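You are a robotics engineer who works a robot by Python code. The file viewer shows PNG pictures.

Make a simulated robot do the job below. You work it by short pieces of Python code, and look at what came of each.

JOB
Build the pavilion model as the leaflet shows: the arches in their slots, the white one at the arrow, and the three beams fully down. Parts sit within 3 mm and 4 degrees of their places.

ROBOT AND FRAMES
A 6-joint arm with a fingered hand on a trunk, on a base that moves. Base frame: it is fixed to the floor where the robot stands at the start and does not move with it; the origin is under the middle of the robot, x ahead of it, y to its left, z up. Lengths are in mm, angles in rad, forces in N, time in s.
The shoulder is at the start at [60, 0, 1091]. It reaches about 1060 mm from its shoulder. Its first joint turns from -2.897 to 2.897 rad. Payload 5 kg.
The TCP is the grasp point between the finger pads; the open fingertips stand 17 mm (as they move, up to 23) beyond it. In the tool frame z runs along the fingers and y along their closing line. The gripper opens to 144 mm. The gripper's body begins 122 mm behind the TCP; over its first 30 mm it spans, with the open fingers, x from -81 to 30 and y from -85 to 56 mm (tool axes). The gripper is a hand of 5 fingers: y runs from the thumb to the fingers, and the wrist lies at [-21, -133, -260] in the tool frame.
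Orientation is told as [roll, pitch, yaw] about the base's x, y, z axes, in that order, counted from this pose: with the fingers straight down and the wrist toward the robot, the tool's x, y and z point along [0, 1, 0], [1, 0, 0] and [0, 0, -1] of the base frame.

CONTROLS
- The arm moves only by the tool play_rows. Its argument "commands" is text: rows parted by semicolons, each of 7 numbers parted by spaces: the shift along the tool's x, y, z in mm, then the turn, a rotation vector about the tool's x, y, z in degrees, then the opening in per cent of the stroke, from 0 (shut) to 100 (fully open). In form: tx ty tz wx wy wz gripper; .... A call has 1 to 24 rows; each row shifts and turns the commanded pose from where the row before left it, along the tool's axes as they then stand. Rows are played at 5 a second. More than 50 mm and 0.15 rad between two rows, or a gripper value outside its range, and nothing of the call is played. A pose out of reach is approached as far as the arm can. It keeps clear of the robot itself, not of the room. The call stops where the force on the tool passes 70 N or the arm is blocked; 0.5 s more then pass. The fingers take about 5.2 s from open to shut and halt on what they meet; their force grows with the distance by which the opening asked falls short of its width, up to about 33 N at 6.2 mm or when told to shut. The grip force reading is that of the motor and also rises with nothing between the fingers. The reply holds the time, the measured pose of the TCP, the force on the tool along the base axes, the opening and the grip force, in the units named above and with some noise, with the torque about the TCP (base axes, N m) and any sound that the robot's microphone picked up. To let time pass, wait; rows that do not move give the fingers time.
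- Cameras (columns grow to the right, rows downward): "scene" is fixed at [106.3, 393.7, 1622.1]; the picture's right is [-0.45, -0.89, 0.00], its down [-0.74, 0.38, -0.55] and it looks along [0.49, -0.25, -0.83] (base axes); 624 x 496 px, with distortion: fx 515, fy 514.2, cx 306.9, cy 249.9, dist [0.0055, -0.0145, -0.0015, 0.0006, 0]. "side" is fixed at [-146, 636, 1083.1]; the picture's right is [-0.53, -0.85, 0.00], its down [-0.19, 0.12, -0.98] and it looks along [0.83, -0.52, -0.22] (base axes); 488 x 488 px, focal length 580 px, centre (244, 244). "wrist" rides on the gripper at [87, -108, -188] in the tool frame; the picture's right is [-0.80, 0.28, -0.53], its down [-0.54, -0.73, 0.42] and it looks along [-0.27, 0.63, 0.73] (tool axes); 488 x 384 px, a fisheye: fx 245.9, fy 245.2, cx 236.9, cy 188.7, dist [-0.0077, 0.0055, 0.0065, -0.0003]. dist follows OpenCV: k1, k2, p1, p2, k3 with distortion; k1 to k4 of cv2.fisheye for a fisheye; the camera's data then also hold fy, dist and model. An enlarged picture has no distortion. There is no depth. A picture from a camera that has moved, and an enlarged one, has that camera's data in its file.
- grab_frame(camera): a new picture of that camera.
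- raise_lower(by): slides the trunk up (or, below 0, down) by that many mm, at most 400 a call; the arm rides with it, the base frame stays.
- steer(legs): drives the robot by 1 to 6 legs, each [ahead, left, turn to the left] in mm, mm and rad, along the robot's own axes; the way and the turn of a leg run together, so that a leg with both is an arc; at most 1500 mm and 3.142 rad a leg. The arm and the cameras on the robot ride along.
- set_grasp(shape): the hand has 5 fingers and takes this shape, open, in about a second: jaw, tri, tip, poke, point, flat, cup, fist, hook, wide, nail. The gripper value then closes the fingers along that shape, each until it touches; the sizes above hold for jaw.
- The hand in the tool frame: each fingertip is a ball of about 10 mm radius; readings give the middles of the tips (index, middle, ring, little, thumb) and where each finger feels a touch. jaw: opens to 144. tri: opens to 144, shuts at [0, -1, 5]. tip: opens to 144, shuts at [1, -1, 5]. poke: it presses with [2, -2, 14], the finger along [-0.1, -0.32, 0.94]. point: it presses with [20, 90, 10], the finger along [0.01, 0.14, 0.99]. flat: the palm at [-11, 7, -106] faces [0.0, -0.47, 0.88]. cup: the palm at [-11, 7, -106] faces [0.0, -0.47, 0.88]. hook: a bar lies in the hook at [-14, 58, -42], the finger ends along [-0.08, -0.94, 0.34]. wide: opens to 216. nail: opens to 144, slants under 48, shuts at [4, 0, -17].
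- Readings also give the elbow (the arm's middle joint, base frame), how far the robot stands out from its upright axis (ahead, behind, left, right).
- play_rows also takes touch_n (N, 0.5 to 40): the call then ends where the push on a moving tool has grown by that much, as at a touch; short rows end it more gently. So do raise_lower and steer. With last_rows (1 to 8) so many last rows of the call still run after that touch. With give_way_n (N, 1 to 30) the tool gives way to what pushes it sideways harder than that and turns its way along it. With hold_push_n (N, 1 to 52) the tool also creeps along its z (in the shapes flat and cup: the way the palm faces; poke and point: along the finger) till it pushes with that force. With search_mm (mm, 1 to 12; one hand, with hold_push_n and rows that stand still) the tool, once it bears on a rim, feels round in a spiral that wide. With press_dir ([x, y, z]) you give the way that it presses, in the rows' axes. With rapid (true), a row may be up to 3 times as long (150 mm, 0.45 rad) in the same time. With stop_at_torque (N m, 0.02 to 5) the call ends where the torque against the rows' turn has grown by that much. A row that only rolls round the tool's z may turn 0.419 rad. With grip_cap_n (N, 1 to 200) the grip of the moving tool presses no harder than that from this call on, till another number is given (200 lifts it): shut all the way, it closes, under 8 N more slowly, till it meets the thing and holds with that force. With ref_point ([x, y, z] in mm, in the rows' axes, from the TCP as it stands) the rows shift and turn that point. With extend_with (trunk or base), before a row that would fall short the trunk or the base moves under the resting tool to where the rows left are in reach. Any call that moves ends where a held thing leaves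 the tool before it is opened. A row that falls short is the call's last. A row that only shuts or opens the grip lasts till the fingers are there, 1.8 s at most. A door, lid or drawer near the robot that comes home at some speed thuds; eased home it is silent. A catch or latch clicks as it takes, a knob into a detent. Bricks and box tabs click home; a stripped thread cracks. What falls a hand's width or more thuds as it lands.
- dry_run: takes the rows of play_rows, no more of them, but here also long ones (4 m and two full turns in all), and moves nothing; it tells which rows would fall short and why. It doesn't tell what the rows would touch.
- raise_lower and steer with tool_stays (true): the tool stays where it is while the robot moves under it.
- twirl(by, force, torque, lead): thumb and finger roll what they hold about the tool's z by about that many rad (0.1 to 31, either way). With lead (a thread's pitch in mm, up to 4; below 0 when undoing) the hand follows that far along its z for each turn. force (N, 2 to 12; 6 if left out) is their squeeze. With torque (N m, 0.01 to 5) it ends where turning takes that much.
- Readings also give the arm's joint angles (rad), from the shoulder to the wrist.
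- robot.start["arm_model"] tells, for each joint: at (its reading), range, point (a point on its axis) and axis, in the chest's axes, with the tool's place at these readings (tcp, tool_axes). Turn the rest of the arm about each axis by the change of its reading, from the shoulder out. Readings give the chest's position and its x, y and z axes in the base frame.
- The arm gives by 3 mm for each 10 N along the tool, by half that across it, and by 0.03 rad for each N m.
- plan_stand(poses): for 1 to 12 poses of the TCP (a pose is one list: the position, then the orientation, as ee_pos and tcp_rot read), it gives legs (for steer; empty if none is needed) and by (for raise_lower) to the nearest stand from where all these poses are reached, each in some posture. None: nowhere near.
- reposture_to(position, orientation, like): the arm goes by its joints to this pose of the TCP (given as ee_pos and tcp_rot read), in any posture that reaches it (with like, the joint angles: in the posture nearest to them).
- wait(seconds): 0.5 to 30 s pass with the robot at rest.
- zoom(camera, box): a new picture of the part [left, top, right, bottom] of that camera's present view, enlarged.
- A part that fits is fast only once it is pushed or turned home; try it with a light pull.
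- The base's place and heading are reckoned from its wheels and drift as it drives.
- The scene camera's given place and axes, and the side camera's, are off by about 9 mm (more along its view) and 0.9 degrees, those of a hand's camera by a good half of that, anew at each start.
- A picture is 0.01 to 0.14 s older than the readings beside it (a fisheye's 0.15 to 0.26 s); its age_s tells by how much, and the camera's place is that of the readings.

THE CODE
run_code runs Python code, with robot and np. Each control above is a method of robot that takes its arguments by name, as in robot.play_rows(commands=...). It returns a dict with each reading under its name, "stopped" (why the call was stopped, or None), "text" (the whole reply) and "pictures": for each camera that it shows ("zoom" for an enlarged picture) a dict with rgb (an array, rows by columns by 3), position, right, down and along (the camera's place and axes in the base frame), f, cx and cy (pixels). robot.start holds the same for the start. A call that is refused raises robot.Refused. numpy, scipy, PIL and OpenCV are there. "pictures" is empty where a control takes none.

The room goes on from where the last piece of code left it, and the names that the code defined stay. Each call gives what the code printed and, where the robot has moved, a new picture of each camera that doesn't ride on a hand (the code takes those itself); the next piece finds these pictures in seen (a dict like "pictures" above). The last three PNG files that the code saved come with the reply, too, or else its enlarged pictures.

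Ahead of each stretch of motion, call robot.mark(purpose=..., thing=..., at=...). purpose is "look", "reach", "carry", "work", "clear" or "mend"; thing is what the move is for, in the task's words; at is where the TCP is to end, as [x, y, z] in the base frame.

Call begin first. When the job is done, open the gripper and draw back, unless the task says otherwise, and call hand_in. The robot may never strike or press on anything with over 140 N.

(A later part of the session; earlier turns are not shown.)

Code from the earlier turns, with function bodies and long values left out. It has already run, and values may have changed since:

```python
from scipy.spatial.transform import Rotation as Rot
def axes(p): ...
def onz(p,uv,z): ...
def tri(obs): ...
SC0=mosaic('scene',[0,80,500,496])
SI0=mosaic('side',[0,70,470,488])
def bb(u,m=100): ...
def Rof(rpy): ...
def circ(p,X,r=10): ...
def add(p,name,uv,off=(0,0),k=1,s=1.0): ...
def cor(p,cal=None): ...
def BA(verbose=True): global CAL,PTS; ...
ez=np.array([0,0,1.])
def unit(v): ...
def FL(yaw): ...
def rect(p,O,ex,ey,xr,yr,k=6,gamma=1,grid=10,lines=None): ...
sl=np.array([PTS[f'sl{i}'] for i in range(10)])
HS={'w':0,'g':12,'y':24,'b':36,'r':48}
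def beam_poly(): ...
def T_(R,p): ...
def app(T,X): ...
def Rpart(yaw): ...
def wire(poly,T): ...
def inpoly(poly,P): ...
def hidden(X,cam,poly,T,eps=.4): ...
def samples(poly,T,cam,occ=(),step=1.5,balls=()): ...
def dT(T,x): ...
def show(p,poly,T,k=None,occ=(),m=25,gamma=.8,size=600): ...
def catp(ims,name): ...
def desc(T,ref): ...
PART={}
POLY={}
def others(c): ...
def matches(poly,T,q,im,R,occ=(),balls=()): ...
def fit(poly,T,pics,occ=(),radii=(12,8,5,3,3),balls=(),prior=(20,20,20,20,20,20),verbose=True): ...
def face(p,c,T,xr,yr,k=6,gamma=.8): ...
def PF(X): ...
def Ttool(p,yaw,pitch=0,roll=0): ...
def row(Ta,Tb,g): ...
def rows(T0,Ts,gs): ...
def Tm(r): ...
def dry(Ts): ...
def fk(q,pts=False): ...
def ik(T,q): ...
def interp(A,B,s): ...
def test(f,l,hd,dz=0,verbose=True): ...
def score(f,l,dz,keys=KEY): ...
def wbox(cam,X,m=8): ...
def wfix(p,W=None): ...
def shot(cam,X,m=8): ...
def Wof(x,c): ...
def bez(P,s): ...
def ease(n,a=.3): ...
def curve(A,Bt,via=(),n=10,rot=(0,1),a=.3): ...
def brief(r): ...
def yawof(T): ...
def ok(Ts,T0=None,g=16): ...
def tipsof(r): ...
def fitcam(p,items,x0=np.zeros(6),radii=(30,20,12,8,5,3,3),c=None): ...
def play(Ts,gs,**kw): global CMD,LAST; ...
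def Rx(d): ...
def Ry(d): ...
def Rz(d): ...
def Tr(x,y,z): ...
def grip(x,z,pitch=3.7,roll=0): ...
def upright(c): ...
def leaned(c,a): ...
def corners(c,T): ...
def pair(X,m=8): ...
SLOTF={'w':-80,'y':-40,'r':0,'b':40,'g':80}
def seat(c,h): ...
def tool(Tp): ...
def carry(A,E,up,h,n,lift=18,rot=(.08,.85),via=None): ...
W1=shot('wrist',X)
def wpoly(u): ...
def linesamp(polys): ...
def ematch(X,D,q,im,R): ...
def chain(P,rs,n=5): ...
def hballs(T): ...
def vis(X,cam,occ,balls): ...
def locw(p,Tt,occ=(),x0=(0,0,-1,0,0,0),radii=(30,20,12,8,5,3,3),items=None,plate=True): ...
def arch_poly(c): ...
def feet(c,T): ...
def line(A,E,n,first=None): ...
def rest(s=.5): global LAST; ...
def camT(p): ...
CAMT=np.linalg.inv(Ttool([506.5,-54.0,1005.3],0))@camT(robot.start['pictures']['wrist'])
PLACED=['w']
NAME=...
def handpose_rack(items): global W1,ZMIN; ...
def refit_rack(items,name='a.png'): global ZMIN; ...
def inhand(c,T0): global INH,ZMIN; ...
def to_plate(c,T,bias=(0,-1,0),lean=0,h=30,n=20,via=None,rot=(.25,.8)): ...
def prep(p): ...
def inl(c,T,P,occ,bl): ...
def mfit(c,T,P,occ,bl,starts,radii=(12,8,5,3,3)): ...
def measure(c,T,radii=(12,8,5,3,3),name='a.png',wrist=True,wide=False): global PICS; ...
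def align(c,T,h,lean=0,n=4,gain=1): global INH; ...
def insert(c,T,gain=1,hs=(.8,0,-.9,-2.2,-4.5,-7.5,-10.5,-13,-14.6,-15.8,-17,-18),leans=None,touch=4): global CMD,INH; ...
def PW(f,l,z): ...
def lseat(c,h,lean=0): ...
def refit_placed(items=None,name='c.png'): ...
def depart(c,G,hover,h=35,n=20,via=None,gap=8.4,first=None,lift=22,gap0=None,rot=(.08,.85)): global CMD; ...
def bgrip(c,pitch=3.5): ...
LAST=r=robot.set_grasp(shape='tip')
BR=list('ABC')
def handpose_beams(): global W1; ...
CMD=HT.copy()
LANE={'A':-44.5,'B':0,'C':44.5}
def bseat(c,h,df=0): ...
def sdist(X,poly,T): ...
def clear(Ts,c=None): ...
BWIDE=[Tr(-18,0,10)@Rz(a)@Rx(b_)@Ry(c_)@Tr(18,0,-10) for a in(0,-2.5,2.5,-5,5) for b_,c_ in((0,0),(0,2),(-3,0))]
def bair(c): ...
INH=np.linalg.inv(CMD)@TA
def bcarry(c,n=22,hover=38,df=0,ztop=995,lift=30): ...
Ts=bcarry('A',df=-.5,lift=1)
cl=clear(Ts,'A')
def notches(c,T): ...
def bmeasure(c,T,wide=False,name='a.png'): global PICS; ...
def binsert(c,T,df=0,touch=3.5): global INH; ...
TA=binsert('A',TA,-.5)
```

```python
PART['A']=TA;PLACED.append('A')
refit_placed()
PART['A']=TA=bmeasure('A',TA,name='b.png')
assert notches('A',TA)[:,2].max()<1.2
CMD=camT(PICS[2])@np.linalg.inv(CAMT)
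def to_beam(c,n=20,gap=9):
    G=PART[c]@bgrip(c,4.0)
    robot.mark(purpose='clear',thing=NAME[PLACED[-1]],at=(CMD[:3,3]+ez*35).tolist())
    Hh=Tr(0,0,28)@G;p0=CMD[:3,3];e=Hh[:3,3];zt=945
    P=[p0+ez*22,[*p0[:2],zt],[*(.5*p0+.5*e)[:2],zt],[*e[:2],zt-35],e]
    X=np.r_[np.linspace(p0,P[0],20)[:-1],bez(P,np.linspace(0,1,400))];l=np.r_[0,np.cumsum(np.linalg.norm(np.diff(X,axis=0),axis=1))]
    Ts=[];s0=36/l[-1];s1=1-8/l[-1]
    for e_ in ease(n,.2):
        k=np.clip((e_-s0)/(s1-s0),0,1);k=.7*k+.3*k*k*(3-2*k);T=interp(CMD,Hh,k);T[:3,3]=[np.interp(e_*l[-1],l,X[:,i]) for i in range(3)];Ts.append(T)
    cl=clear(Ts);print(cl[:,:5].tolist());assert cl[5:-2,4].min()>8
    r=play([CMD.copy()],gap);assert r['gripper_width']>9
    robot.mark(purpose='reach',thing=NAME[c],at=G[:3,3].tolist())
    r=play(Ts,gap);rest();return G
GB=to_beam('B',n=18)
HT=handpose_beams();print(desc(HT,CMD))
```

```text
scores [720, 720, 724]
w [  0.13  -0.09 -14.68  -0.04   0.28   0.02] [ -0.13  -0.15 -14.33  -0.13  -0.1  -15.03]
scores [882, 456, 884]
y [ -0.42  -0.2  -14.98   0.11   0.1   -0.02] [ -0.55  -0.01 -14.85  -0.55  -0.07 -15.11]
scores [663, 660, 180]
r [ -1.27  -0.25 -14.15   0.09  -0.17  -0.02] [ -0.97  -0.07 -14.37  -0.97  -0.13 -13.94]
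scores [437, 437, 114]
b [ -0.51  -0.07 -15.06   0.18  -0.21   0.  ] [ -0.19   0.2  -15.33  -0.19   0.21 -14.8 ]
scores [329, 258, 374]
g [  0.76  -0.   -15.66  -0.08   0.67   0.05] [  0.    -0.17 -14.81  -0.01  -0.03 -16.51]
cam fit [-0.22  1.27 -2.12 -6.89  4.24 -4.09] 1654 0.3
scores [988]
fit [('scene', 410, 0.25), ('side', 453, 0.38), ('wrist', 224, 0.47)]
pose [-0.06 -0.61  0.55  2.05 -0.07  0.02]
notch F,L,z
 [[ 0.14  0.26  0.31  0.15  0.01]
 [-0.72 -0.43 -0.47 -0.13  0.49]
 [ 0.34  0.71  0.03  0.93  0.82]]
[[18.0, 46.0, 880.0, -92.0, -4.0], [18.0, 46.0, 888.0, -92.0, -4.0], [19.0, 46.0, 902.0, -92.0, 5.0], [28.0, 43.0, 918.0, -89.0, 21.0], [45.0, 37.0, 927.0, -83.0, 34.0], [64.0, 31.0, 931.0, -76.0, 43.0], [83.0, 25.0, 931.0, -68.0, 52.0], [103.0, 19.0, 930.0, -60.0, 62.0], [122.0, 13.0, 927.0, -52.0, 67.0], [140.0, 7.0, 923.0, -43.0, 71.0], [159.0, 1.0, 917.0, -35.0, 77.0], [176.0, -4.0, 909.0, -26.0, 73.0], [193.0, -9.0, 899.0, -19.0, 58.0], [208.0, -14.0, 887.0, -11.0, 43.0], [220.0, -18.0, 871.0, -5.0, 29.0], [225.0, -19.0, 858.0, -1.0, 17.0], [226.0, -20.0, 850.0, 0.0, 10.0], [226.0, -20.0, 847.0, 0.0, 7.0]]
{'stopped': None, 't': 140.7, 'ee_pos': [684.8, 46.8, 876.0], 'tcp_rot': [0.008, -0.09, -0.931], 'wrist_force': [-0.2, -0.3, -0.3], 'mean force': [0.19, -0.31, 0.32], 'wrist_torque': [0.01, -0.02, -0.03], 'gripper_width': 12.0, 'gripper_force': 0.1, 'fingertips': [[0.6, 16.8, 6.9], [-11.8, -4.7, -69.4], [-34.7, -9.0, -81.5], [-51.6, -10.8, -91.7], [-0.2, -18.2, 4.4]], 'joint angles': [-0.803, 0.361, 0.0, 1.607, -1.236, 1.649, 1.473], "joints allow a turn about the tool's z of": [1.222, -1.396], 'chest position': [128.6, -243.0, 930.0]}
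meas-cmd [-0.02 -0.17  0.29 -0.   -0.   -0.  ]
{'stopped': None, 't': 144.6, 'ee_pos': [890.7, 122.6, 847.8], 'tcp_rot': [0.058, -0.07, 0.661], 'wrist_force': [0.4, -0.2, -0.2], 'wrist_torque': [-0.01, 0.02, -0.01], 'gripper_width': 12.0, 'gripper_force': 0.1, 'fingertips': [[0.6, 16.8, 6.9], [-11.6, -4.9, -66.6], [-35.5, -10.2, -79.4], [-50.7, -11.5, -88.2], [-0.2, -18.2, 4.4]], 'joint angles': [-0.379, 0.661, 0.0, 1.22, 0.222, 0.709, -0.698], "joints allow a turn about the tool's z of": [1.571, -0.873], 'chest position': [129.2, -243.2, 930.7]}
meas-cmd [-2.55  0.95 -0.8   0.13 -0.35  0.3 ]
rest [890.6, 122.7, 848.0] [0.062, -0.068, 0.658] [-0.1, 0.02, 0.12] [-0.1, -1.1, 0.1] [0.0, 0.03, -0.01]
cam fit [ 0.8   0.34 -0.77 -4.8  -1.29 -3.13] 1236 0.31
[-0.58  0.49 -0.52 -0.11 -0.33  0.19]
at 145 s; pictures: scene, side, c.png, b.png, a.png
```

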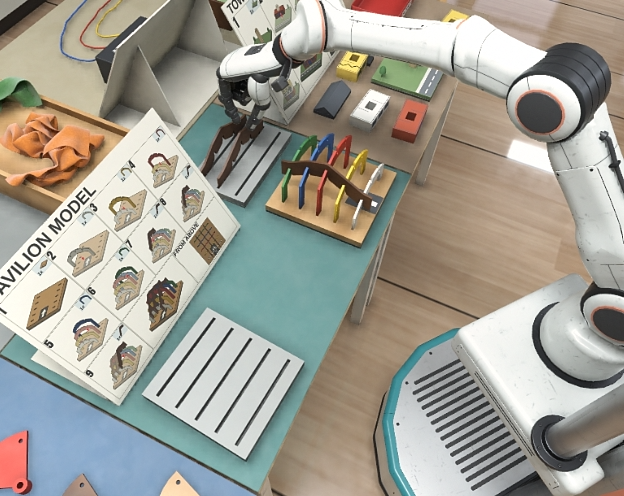

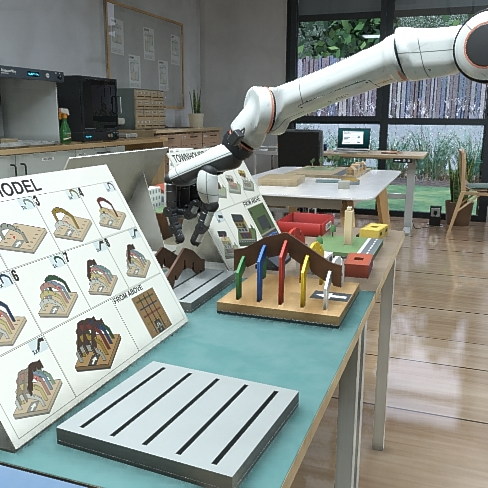

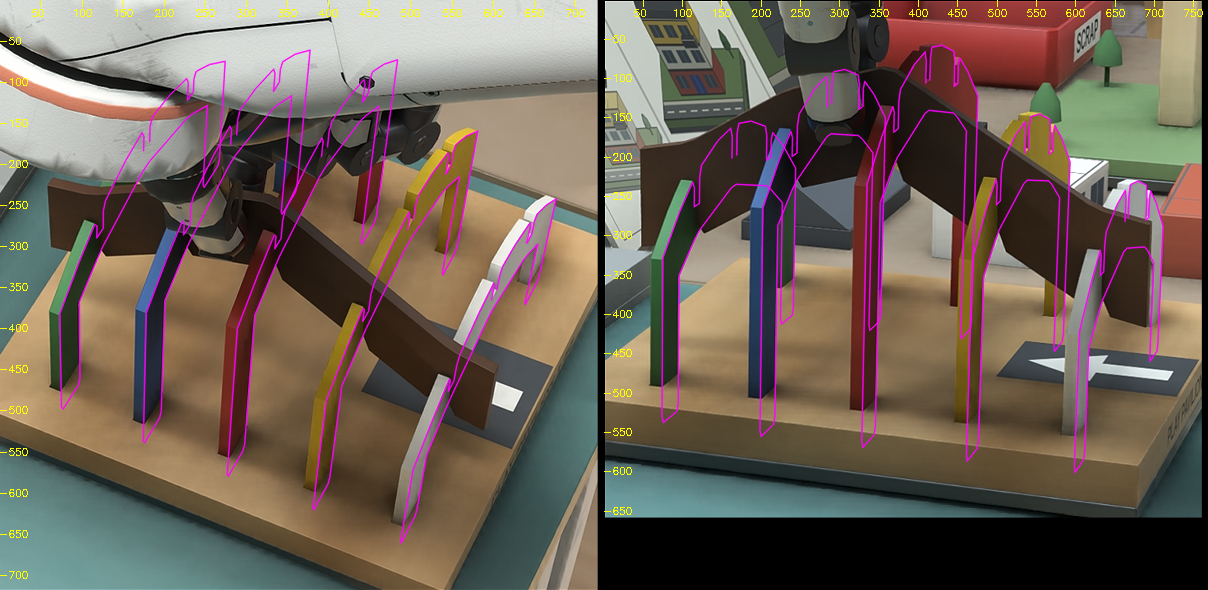

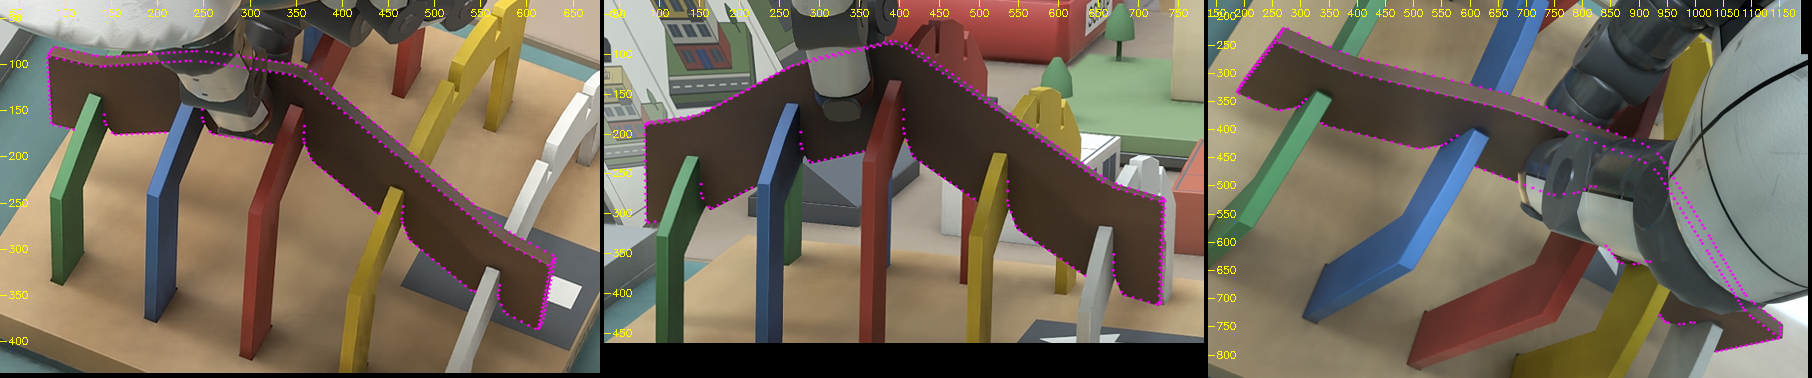

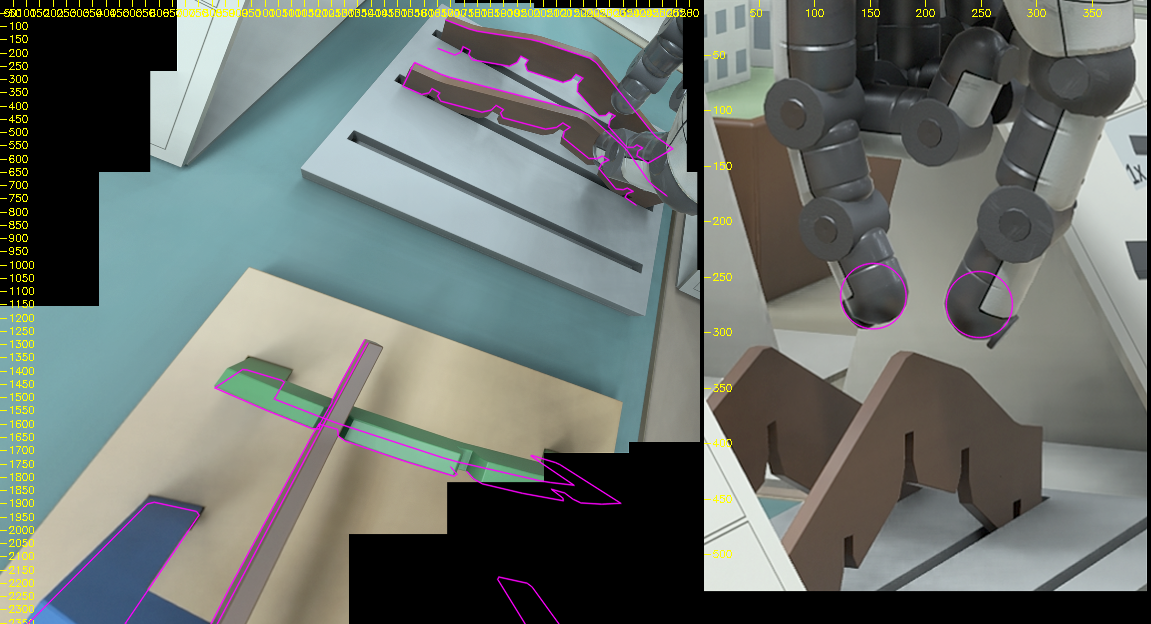

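```python
refit_placed()
def refit_beam(c):
    P=pair(corners(c,PART[c]),10)+[W1];occ=[(POLY[k],PART[k]) for k in PLACED if k!=c]
    PART[c]=mfit(c,PART[c],P,occ,hballs(CMD),[Rx(a) for a in(0,-2,2,-4)]);print(c,desc(PART[c],bseat(c,0)));print(notches(c,PART[c]).T)
refit_beam('A')
CMD=HT.copy()
r=play(curve(CMD,GB,[GB[:3,3]+ez*16,GB[:3,3]+ez*10],n=6,rot=(0,.6)),9)
r=play([CMD.copy()],0,grip_cap_n=8)
TB=inhand('B',PART['B'])
assert sum(t is not None for t in r['touch'])==2 and abs(r['wrist_torque'][2])<.08
INH=INH@Tr(-18,0,10)@Rz(1.)@Tr(18,0,-10)
robot.mark(purpose='carry',thing='second beam',at=tool(bseat('B',0))[:3,3].tolist())
Ts=bcarry('B',n=24,ztop=1015);cl=clear(Ts,'B');print(cl[:,-1],ok(Ts));assert cl[:-4,-1].min()>14
r=play(Ts,0);rest();BR.remove('B')
TB=bmeasure('B',CMD@INH,True)
```

```text
scores [746, 744, 742]
w [  0.01  -0.11 -14.67  -0.09   0.23   0.03] [ -0.2   -0.24 -14.38  -0.2   -0.16 -14.95]
scores [887, 889, 419]
y [ -0.52   0.39 -14.75  -0.43   0.29   0.03] [ -0.91  -0.23 -14.37  -0.92  -0.16 -15.12]
scores [1033, 568, 573]
r [ -0.43  -0.06 -14.75  -0.01   0.29   0.07] [ -0.95  -0.16 -14.38  -0.95   0.01 -15.12]
scores [862, 862, 518]
b [ -0.47   0.02 -14.71  -0.07   0.29   0.07] [ -0.92  -0.17 -14.34  -0.93  -0.   -15.08]
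scores [663, 663, 662]
g [  1.06   0.38 -15.82  -0.34   0.24   0.05] [  0.79  -0.07 -15.52   0.79   0.05 -16.12]
scores [1040, 1042, 1043, 1047]
A [-0.21 -0.05  0.23  1.03  0.03  0.05]
[[ 0.39 -0.21  0.32  0.22 -0.22]
 [-0.81 -0.86 -0.31 -0.53  0.59]
 [-0.05 -0.01  0.02  0.01  1.19]]
{'stopped': None, 't': 146.6, 'ee_pos': [888.0, 124.0, 818.2], 'tcp_rot': [0.071, -0.074, 0.657], 'wrist_force': [-0.4, 0.3, 0.0], 'wrist_torque': [0.0, 0.03, 0.01], 'gripper_width': 12.0, 'gripper_force': 0.2, 'fingertips': [[0.6, 16.8, 6.9], [-11.6, -4.9, -66.6], [-35.5, -10.2, -79.4], [-50.7, -11.5, -88.2], [-0.2, -18.2, 4.4]], 'joint angles': [-0.377, 0.684, 0.0, 1.26, 0.298, 0.644, -0.737], "joints allow a turn about the tool's z of": [0.175, -0.873], 'chest position': [129.2, -243.2, 930.7]}
meas-cmd [ 1.73 -0.84  1.36 -0.46  0.18  0.22]
{'stopped': None, 't': 147.5, 'ee_pos': [888.1, 123.9, 818.6], 'tcp_rot': [0.07, -0.074, 0.658], 'wrist_force': [0.5, 0.4, -0.6], 'mean force': [0.17, -0.09, 0.26], 'wrist_torque': [0.01, 0.01, -0.02], 'gripper_width': 0.4, 'gripper_force': 8.2, 'fingertips': [[2.0, 10.6, 6.2], [-11.3, -5.3, -67.2], [-34.9, -10.1, -79.6], [-50.4, -12.4, -89.0], [-0.4, -12.0, 3.9]], 'touch': [[3.2, 3.1, 4.6], None, None, None, [0.3, -1.6, 4.8]], 'joint angles': [-0.377, 0.682, 0.0, 1.262, 0.298, 0.644, -0.737], "joints allow a turn about the tool's z of": [0.175, -0.873], 'chest position': [129.1, -243.2, 930.6]}
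meas-cmd [-0.11  0.05 -0.41  0.   -0.05 -0.06]
fit [('scene', 343, 0.19), ('side', 358, 0.22)]
held [-0.13  0.07  0.16 -0.08  0.08  0.2 ]
max turn 0.12121708593711804
[37. 37. 37. 37. 40. 49. 63. 76. 80. 68. 62. 58. 47. 39. 33. 38. 47. 49. 44. 33. 21. 13.  8.  6.] None
{'stopped': None, 't': 152.8, 'ee_pos': [712.4, 10.5, 923.0], 'tcp_rot': [0.0, -0.077, 2.217], 'wrist_force': [0.4, -0.2, -0.6], 'wrist_torque': [-0.01, -0.01, 0.0], 'gripper_width': 0.9, 'gripper_force': 8.1, 'fingertips': [[2.1, 9.7, 6.2], [-12.2, -2.9, -81.9], [-36.2, -5.8, -93.2], [-52.0, -8.4, -100.7], [1.0, -10.9, 4.0]], 'touch': [[2.3, 2.6, 4.0], None, None, None, [1.0, -1.3, 4.7]], 'joint angles': [-0.22, 0.621, 0.0, 1.098, -0.086, 2.142, -2.733], "joints allow a turn about the tool's z of": [4.189, -0.175], 'chest position': [129.0, -243.5, 930.7]}
meas-cmd [ 0.7  -1.12 -0.24  0.04  0.3  -0.32]
rest [712.8, 10.2, 922.4] [-0.003, -0.076, 2.217] [-0.13, -0.11, -0.16] [0.2, -0.4, 0.5] [0.0, -0.08, -0.02]
cam fit [-1.02  2.34 -0.42 -1.18 -4.39 -2.73] 1976 0.34
scores [1163, 1166, 1165, 1167, 1167, 1163, 1167, 1165, 1164]
fit [('scene', 541, 0.41), ('side', 566, 0.55), ('wrist', 299, 0.56)]
pose [ 2.17 -0.47 37.8  -0.42  1.28  1.15]
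notch F,L,z
 [[-0.95 -2.15 -2.11 -1.98 -1.95]
 [-0.71 -0.59  0.11  0.96  3.44]
 [35.75 36.72 37.62 38.48 40.49]]
at 153 s; pictures: scene, side, c.png, b.png, a.png
```

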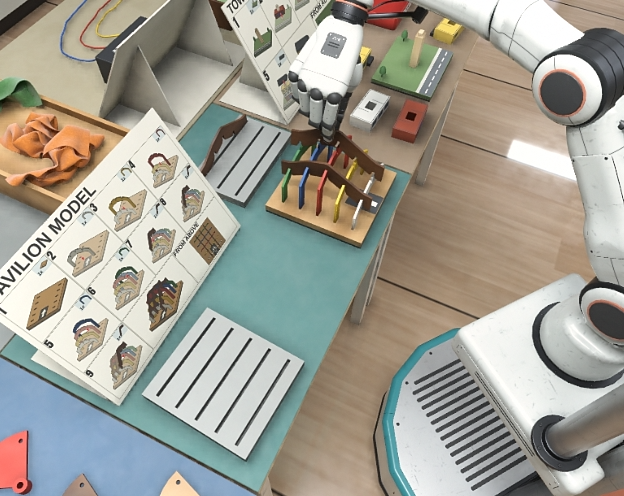

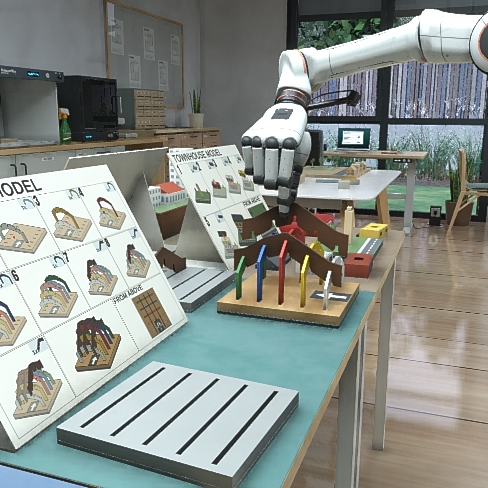

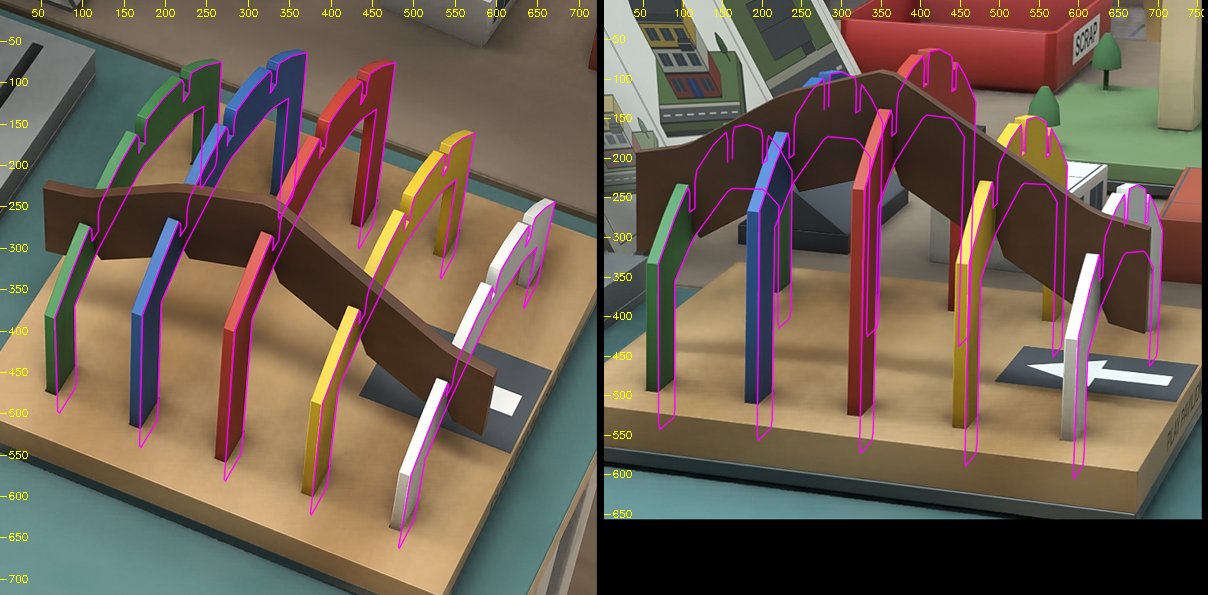

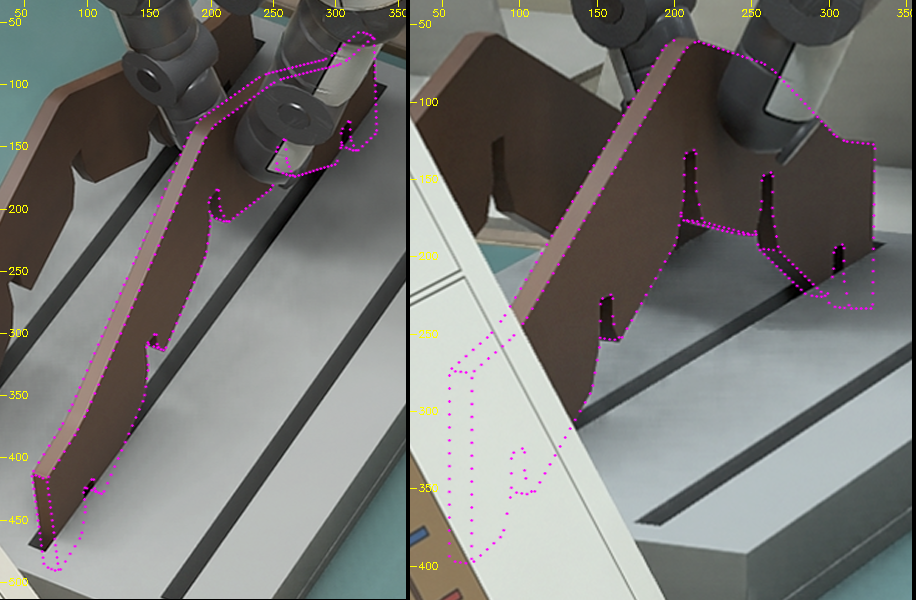

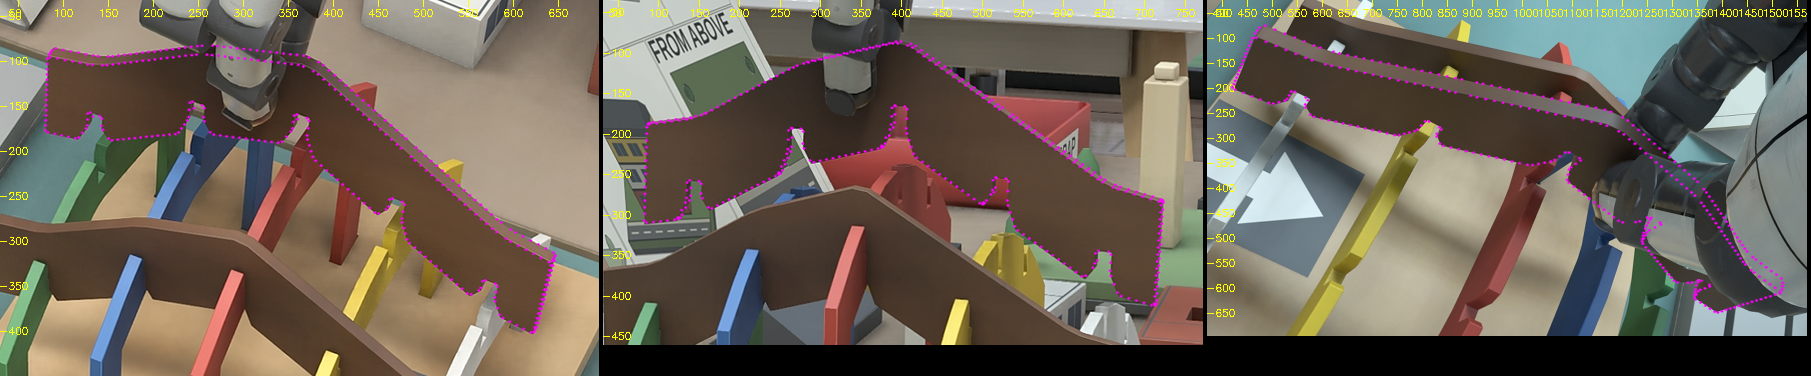

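```python
PART['g']=seat('g',-14.72)@Tr(-.4,.35,0)@Rx(-.3)@Ry(.29)
TB=binsert('B',TB,0.1)
```

```text
{'stopped': "stopped in row 15: the force on the tool changed by as much as was asked; the commanded pose now lies on the row's line, as far along as the tool got", 't': 156.8, 'ee_pos': [715.1, 13.7, 885.7], 'tcp_rot': [0.02, -0.075, 2.196], 'wrist_force': [-0.4, -0.3, 0.9], 'wrist_torque': [-0.01, -0.06, -0.02], 'gripper_width': 1.0, 'gripper_force': 8.9, 'fingertips': [[2.1, 9.7, 6.2], [-12.2, -2.9, -81.9], [-36.2, -5.8, -93.2], [-52.0, -8.4, -100.7], [1.0, -10.9, 4.0]], 'touch': [[2.1, 2.9, 5.4], None, None, None, [0.9, -2.1, 5.1]], 'joint angles': [-0.225, 0.649, 0.0, 1.147, -0.04, 2.051, -2.698], "joints allow a turn about the tool's z of": [4.189, -0.175], 'chest position': [129.0, -243.6, 930.6], 'stopped in row 15': "the force on the tool changed by as much as was asked; the commanded pose now lies on the row's line, as far along as the tool got"}
meas-cmd [-1.15  1.86 -4.26 -0.39  0.04 -0.04]
CMD reset
rest [715.1, 13.7, 885.7] [0.02, -0.075, 2.196] [0.54, -1.28, 0.83] [0.5, -0.3, 0.0] [0.02, 0.0, 0.0]
cam fit [-1.22 -0.58 -0.5  -1.23 -8.64 -2.93] 1759 0.45
scores [983, 981, 981, 980, 979, 982, 985, 982, 981]
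fit [('scene', 454, 0.48), ('side', 320, 0.41), ('wrist', 291, 0.47)]
pose [-0.34 -0.89  0.78  0.7   0.15  0.14]
notch F,L,z
 [[ 0.57 -0.14  0.39  0.3  -0.07]
 [ 0.46  0.35  0.82  0.74  0.61]
 [ 0.52  0.71  0.81  0.88  1.  ]]
at 157 s; pictures: scene, side, a.png
```

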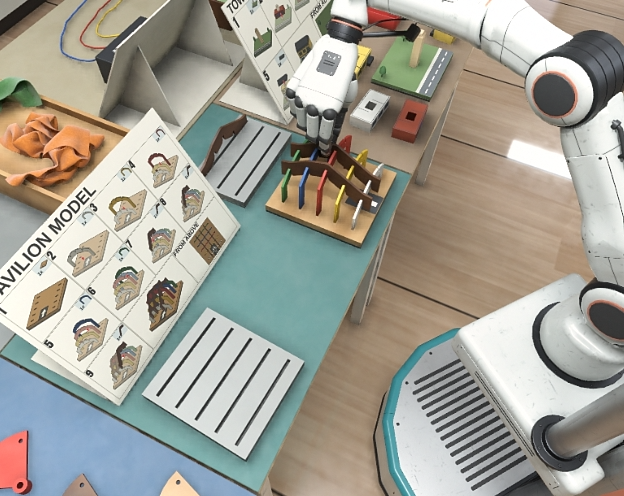

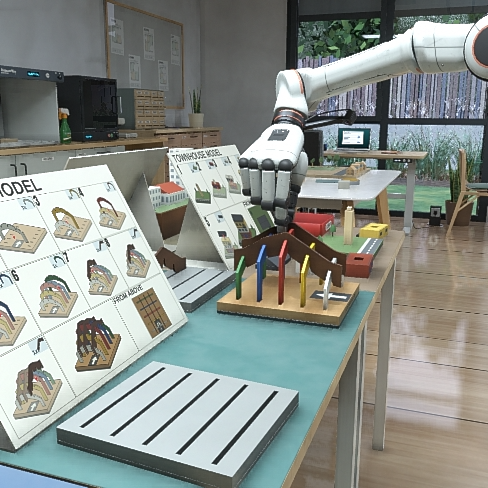

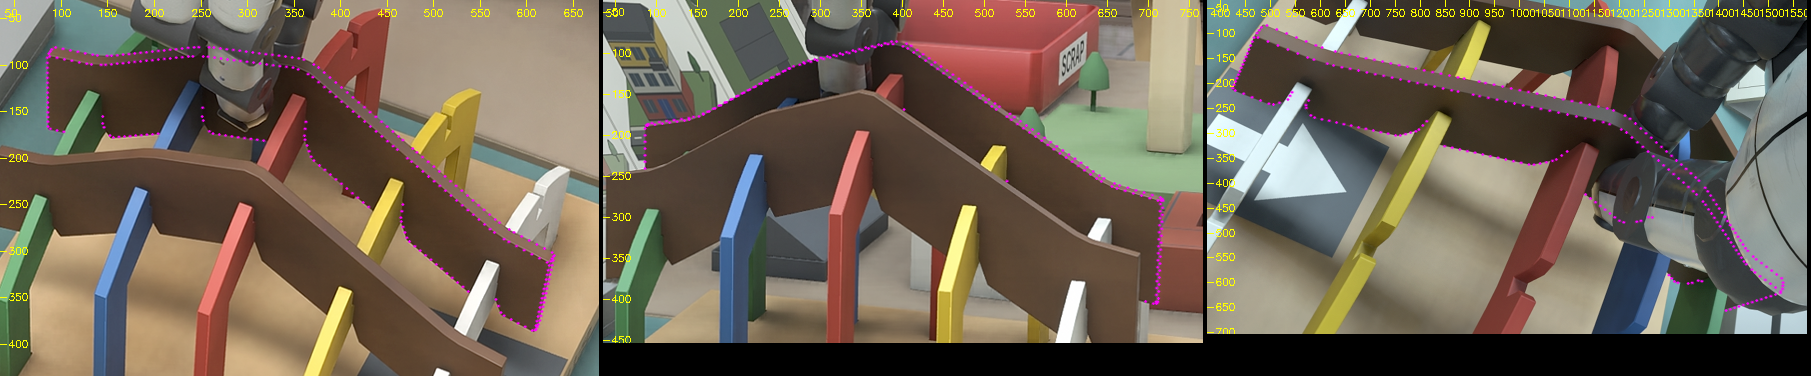

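```python
p0_=dict(robot.start['pictures']['scene']);p0_['cam']='scene'
X,e_=tri([(cor(p0_),(116,46)),(cor(SI0),(416,528))]);print('grey stand top',PF(X),e_,'foot',PF(onz(cor(SC0),[(1090,280)],745)))
assert PF(X)[0]>370
PART['B']=TB;PLACED.append('B');CMD=camT(PICS[2])@np.linalg.inv(CAMT)
GC=to_beam('C',n=19)
HT=handpose_beams();print(desc(HT,CMD))
```

```text
grey stand top [ 445.63   53.11 1004.79] [1.21, 1.21] foot [[409.72 -25.31 745.  ]]
[[19.0, 2.0, 888.0, 88.0, -5.0], [19.0, 2.0, 897.0, 88.0, -4.0], [19.0, 2.0, 910.0, 88.0, 3.0], [32.0, 3.0, 924.0, 86.0, 18.0], [52.0, 5.0, 930.0, 81.0, 29.0], [72.0, 7.0, 933.0, 74.0, 39.0], [93.0, 8.0, 933.0, 68.0, 49.0], [114.0, 10.0, 932.0, 61.0, 57.0], [135.0, 12.0, 929.0, 53.0, 60.0], [155.0, 14.0, 926.0, 45.0, 67.0], [176.0, 15.0, 921.0, 38.0, 77.0], [195.0, 17.0, 915.0, 30.0, 87.0], [215.0, 19.0, 907.0, 23.0, 74.0], [233.0, 20.0, 898.0, 16.0, 58.0], [250.0, 22.0, 885.0, 10.0, 43.0], [263.0, 23.0, 871.0, 4.0, 29.0], [268.0, 23.0, 858.0, 1.0, 17.0], [270.0, 23.0, 850.0, 0.0, 9.0], [270.0, 23.0, 847.0, 0.0, 7.0]]
{'stopped': None, 't': 158.8, 'ee_pos': [714.9, 13.2, 885.4], 'tcp_rot': [0.02, -0.075, 2.196], 'wrist_force': [0.1, 0.3, -0.5], 'mean force': [0.43, -0.49, 0.39], 'wrist_torque': [0.03, 0.0, -0.01], 'gripper_width': 11.5, 'gripper_force': 0.0, 'fingertips': [[1.8, 16.1, 6.0], [-11.8, -4.9, -68.5], [-34.6, -9.9, -83.3], [-52.3, -12.1, -91.2], [1.2, -17.6, 5.6]], 'joint angles': [-0.223, 0.648, 0.0, 1.148, -0.038, 2.051, -2.7], "joints allow a turn about the tool's z of": [4.189, -0.175], 'chest position': [129.0, -243.5, 930.7]}
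meas-cmd [ 0.45 -0.31  0.29 -0.    0.   -0.  ]
{'stopped': None, 't': 163.0, 'ee_pos': [898.8, 183.3, 846.5], 'tcp_rot': [-0.054, -0.057, 0.662], 'wrist_force': [-0.4, 0.4, -0.2], 'wrist_torque': [0.0, 0.02, -0.03], 'gripper_width': 11.5, 'gripper_force': 0.0, 'fingertips': [[1.8, 16.1, 6.0], [-12.4, -4.8, -66.5], [-34.6, -10.6, -78.8], [-50.6, -11.7, -87.5], [1.2, -17.6, 5.6]], 'joint angles': [-0.499, 0.768, 0.0, 1.04, -0.086, 0.731, -0.428], "joints allow a turn about the tool's z of": [1.222, -0.698], 'chest position': [129.1, -243.0, 930.7]}
meas-cmd [-0.41 -0.96 -0.72  0.26 -0.05  0.31]
rest [898.8, 183.3, 846.9] [-0.055, -0.06, 0.662] [-0.66, 0.15, -0.11] [-0.4, 0.9, 1.3] [0.01, 0.0, 0.04]
cam fit [ 1.41  1.12 -1.24 -2.14 -1.07 -3.94] 272 0.2
[-2.32  1.81  2.63  0.44  0.1   0.42]
at 164 s; pictures: scene, side, a.png
```

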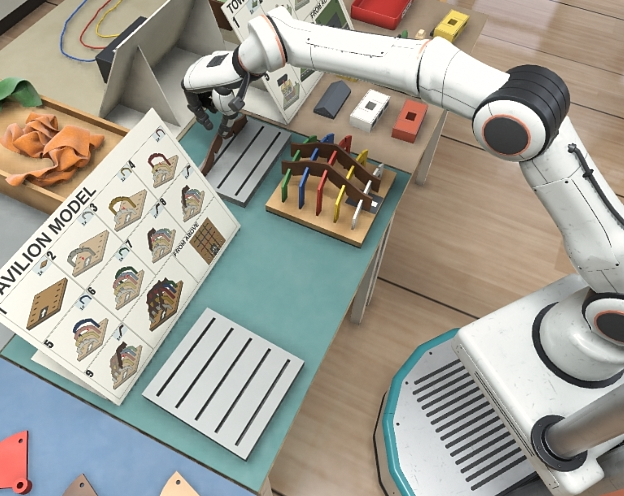

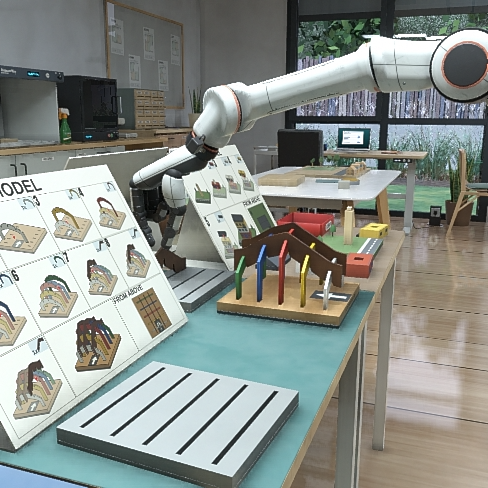

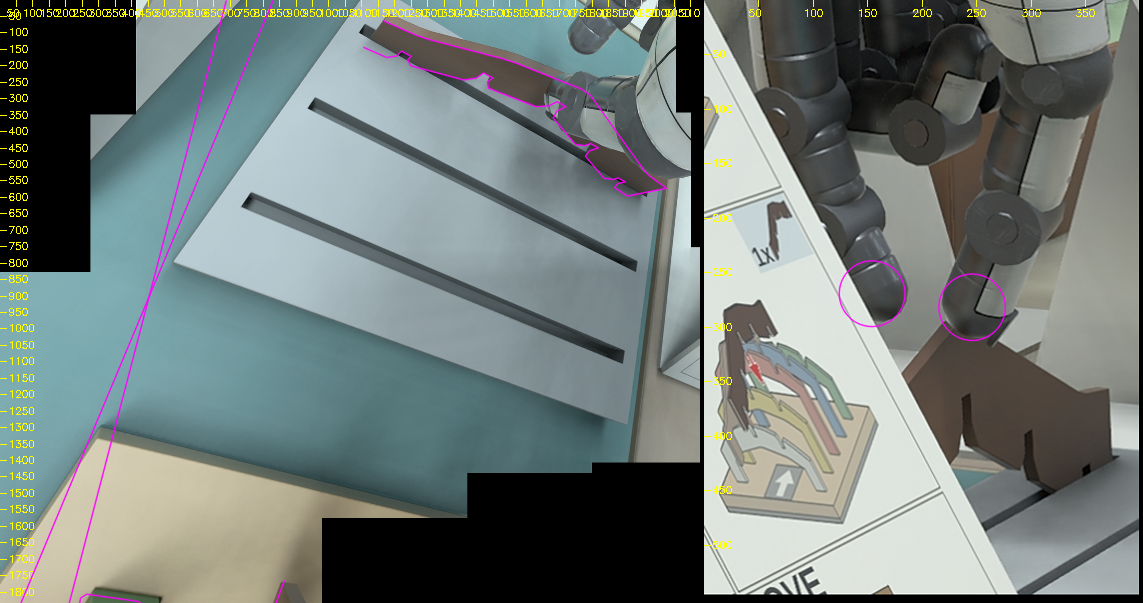

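```python
CMD=HT.copy()
r=play(curve(CMD,GC,[GC[:3,3]+ez*15,GC[:3,3]+ez*10],n=6,rot=(0,.6)),9)
r=play([CMD.copy()],0,grip_cap_n=8)
TC=inhand('C',PART['C'])
assert sum(t is not None for t in r['touch'])==2 and abs(r['wrist_torque'][2])<.08
INH=INH@Tr(-18,0,10)@Rz(1.6)@Tr(18,0,-10)
print('at seat',clear([tool(bseat('C',0))],'C'),'to middle beam',min(sdist(np.array([b_]),POLY['B'],PART['B'])[0]-r_ for b_,r_ in hballs(tool(bseat('C',0)))))
robot.mark(purpose='carry',thing='third beam',at=tool(bseat('C',0))[:3,3].tolist())
Ts=bcarry('C',n=24,ztop=1025);cl=clear(Ts,'C');print(cl[:,-1],ok(Ts));assert cl[:-4,-1].min()>14
r=play(Ts,0);rest();BR.remove('C')
TC=bmeasure('C',CMD@INH,True)
```

```text
{'stopped': None, 't': 165.0, 'ee_pos': [896.1, 183.6, 820.3], 'tcp_rot': [-0.06, -0.07, 0.671], 'wrist_force': [0.2, 0.3, 0.2], 'wrist_torque': [0.04, 0.01, 0.02], 'gripper_width': 11.5, 'gripper_force': 0.1, 'fingertips': [[1.8, 16.1, 6.0], [-12.4, -4.8, -66.5], [-34.6, -10.6, -78.8], [-50.6, -11.7, -87.5], [1.2, -17.6, 5.6]], 'joint angles': [-0.501, 0.766, 0.0, 1.11, -0.042, 0.639, -0.431], "joints allow a turn about the tool's z of": [1.222, -0.698], 'chest position': [129.1, -243.0, 930.7]}
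meas-cmd [-0.58 -0.02  1.   -0.16 -0.15 -0.06]
{'stopped': None, 't': 165.9, 'ee_pos': [896.3, 183.7, 819.8], 'tcp_rot': [-0.061, -0.068, 0.672], 'wrist_force': [-1.0, 0.9, -0.8], 'mean force': [0.11, 0.42, 0.51], 'wrist_torque': [-0.01, 0.02, 0.01], 'gripper_width': 0.9, 'gripper_force': 8.0, 'fingertips': [[2.5, 10.8, 5.8], [-13.3, -4.9, -67.6], [-35.1, -10.1, -80.1], [-52.7, -10.2, -89.7], [0.1, -10.7, 3.9]], 'touch': [[2.2, 3.4, 4.8], None, None, None, [0.4, -2.2, 4.7]], 'joint angles': [-0.501, 0.768, 0.0, 1.11, -0.044, 0.639, -0.431], "joints allow a turn about the tool's z of": [1.222, -0.698], 'chest position': [129.2, -243.0, 930.6]}
meas-cmd [-0.02  0.18  0.52  0.11 -0.05 -0.06]
fit [('scene', 225, 0.31), ('side', 296, 0.4)]
held [-0.15 -0.27  0.03  0.45 -0.11  0.12]
at seat [[ 18. -45. 877. -92.  -1.  -2.]] to middle beam -0.9595331497228621
max turn 0.11988408072499716
[165. 165. 165. 165. 163. 160. 151. 140. 127. 113. 101.  93.  81.  75.  65.  62.  61.  61.  52.  36.  23.  13.   7.   6.] None
{'stopped': None, 't': 171.4, 'ee_pos': [740.6, -27.0, 914.7], 'tcp_rot': [0.003, -0.058, -0.934], 'wrist_force': [0.2, -0.2, -0.5], 'wrist_torque': [-0.01, -0.02, 0.01], 'gripper_width': 1.4, 'gripper_force': 8.0, 'fingertips': [[2.3, 9.8, 6.1], [-12.6, -3.1, -83.3], [-33.9, -7.1, -93.4], [-51.9, -7.8, -100.6], [0.1, -10.7, 3.9]], 'touch': [[2.3, 3.3, 5.4], None, None, None, [1.6, -2.1, 4.8]], 'joint angles': [-0.621, 0.318, 0.0, 1.564, -1.197, 1.58, 1.302], "joints allow a turn about the tool's z of": [1.047, -1.222], 'chest position': [128.5, -242.0, 931.3]}
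meas-cmd [-0.5   0.99  0.5   0.27  0.01 -0.06]
rest [740.6, -27.0, 914.8] [0.003, -0.058, -0.934] [-0.18, 0.02, -0.65] [0.1, 1.0, -0.1] [0.02, 0.04, 0.03]
cam fit [-0.79  1.4   0.18 -7.58  1.13 -1.57] 2433 0.47
scores [1092, 1093, 1094, 1092, 1094, 1094, 1094, 1095, 1090]
fit [('scene', 512, 0.38), ('side', 469, 0.44), ('wrist', 255, 0.53)]
pose [-0.11  3.09 38.24 -1.44  1.66  2.42]
notch F,L,z
 [[ 1.68  0.36  0.11  0.29  0.58]
 [-4.84 -4.29 -3.15 -1.21  1.15]
 [35.81 37.11 38.28 39.43 40.63]]
at 172 s; pictures: scene, side, b.png, a.png
```

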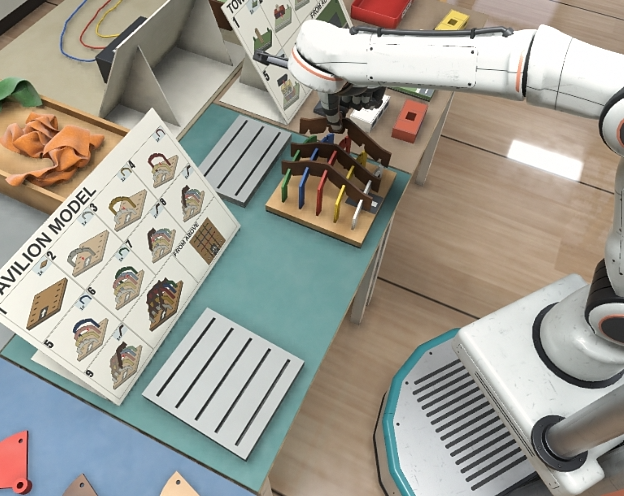

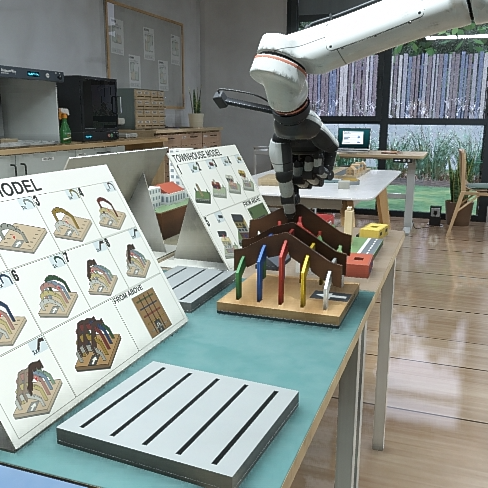

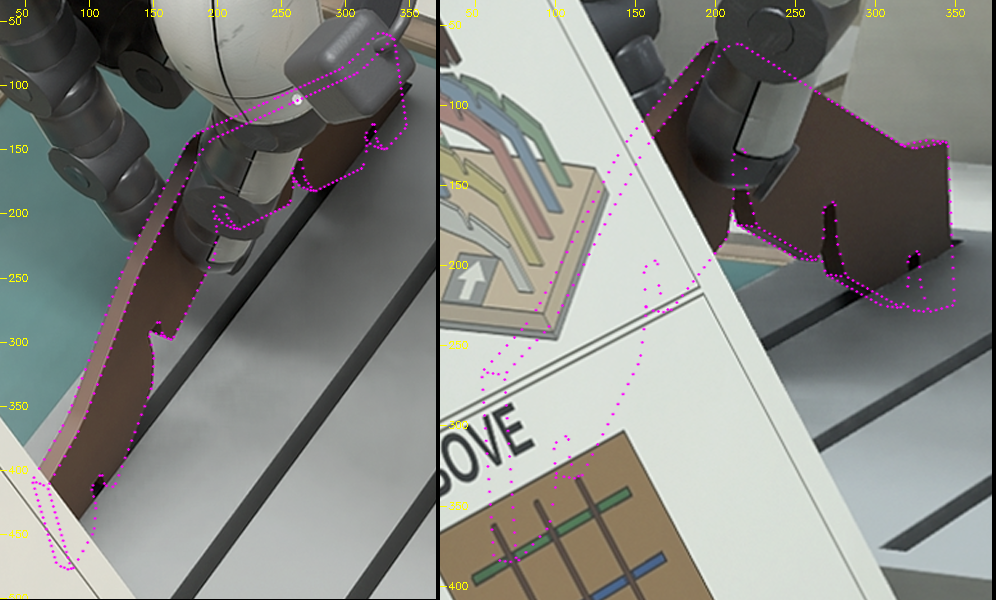

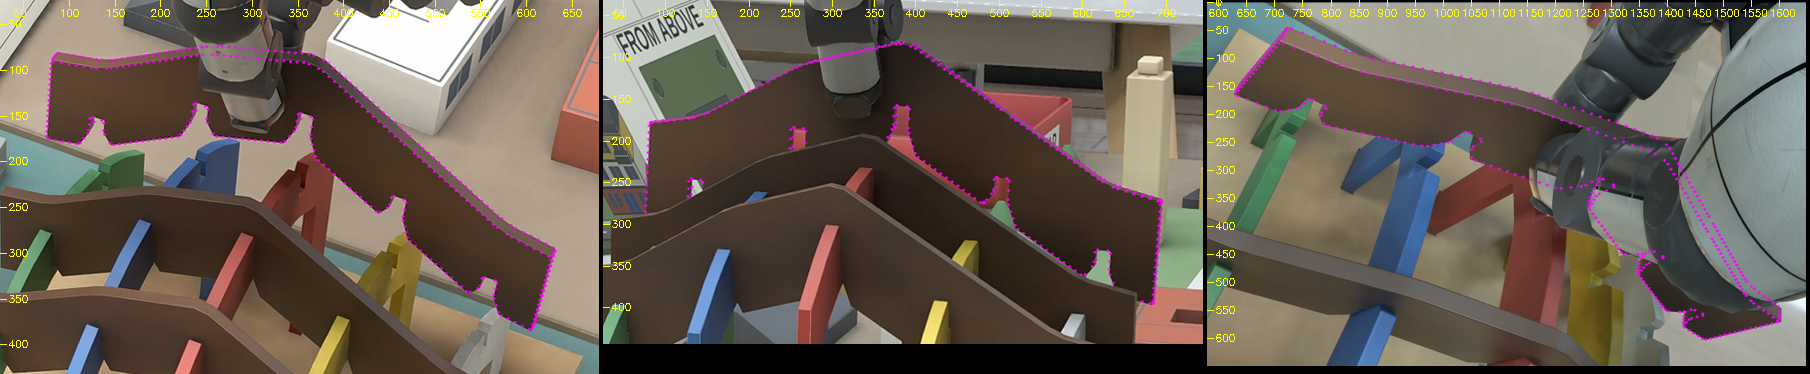

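```python
INH=np.linalg.inv(CMD)@TC
r=play(line(CMD,tool(bseat('C',25,.1)),4,first=.6),0);rest()
TC=bmeasure('C',CMD@INH,True,name='b.png')
assert np.abs(notches('C',TC)[:,:2]).max()<3
INH=np.linalg.inv(CMD)@TC
r=play([tool(bseat('C',h,.1)) for h in(22.5,19,15.5,12.5,10,7.7,5.6,3.7,2,.5,-.8,-2,-3)],0,touch_n=3.5);rest()
TC=bmeasure('C',CMD@INH,True)
```

```text
{'stopped': None, 't': 172.9, 'ee_pos': [739.5, -23.5, 901.3], 'tcp_rot': [-0.029, -0.088, -0.976], 'wrist_force': [1.4, 0.9, 0.0], 'wrist_torque': [-0.03, 0.01, -0.01], 'gripper_width': 1.4, 'gripper_force': 7.6, 'fingertips': [[2.3, 9.8, 6.1], [-12.6, -3.1, -83.3], [-33.9, -7.1, -93.4], [-51.9, -7.8, -100.6], [0.1, -10.7, 3.9]], 'touch': [[1.7, 3.0, 5.0], None, None, None, [0.4, -1.6, 4.7]], 'joint angles': [-0.642, 0.374, 0.0, 1.529, -1.246, 1.653, 1.318], "joints allow a turn about the tool's z of": [1.047, -3.316], 'chest position': [128.6, -241.9, 931.3]}
meas-cmd [ 0.75 -0.72 -0.37 -0.2  -0.24  0.11]
rest [739.4, -23.6, 901.7] [-0.027, -0.088, -0.976] [-0.05, 0.14, -0.24] [0.1, 0.0, -0.7] [-0.02, 0.0, 0.02]
cam fit [-0.5  -0.45 -1.31 -6.64 -0.54 -4.75] 2124 0.49
scores [974, 975, 975, 975, 974, 977, 980, 973, 975]
fit [('scene', 492, 0.29), ('side', 341, 0.25), ('wrist', 265, 0.55)]
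pose [-0.34 -0.22 25.24  0.19 -0.3  -0.2 ]
notch F,L,z
 [[ 0.19 -0.27  0.34  0.17 -0.3 ]
 [ 0.7   0.13  0.15 -0.07 -0.22]
 [25.56 25.49 25.28 25.03 24.83]]
{'stopped': "stopped in row 13: the force on the tool changed by as much as was asked; the commanded pose now lies on the row's line, as far along as the tool got", 't': 176.6, 'ee_pos': [739.3, -23.8, 875.5], 'tcp_rot': [-0.024, -0.086, -0.976], 'wrist_force': [0.8, 0.1, 1.5], 'wrist_torque': [0.0, 0.01, 0.02], 'gripper_width': 2.1, 'gripper_force': 8.1, 'fingertips': [[2.3, 9.8, 6.1], [-12.6, -3.1, -83.3], [-35.6, -6.7, -93.2], [-51.9, -7.8, -100.6], [0.6, -11.6, 4.2]], 'touch': [[2.1, 2.6, 5.4], None, None, None, [1.4, -2.7, 5.0]], 'joint angles': [-0.639, 0.384, 0.0, 1.574, -1.225, 1.588, 1.386], "joints allow a turn about the tool's z of": [1.222, -1.222], 'chest position': [128.4, -242.0, 931.3], 'stopped in row 13': "the force on the tool changed by as much as was asked; the commanded pose now lies on the row's line, as far along as the tool got"}
meas-cmd [ 0.1   0.07 -1.94 -0.09 -0.13  0.17]
CMD reset
rest [739.3, -23.9, 875.5] [-0.024, -0.086, -0.976] [-0.1, -0.35, 0.91] [-0.4, 0.7, 1.1] [0.0, 0.0, 0.0]
cam fit [-0.1   0.34 -0.27 -7.32  1.61 -3.9 ] 1692 0.5
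scores [701, 572, 697, 705, 549, 692, 700, 704, 703]
fit [('scene', 358, 0.28), ('side', 207, 0.15), ('wrist', 238, 0.51)]
pose [ 0.06 -0.4   0.6  -0.15  0.1   0.08]
notch F,L,z
 [[ 0.12 -0.5  -0.06 -0.15 -0.45]
 [ 0.77  0.26  0.33  0.39  0.58]
 [ 0.38  0.58  0.65  0.67  0.75]]
at 177 s; pictures: scene, side, b.png, a.png
```

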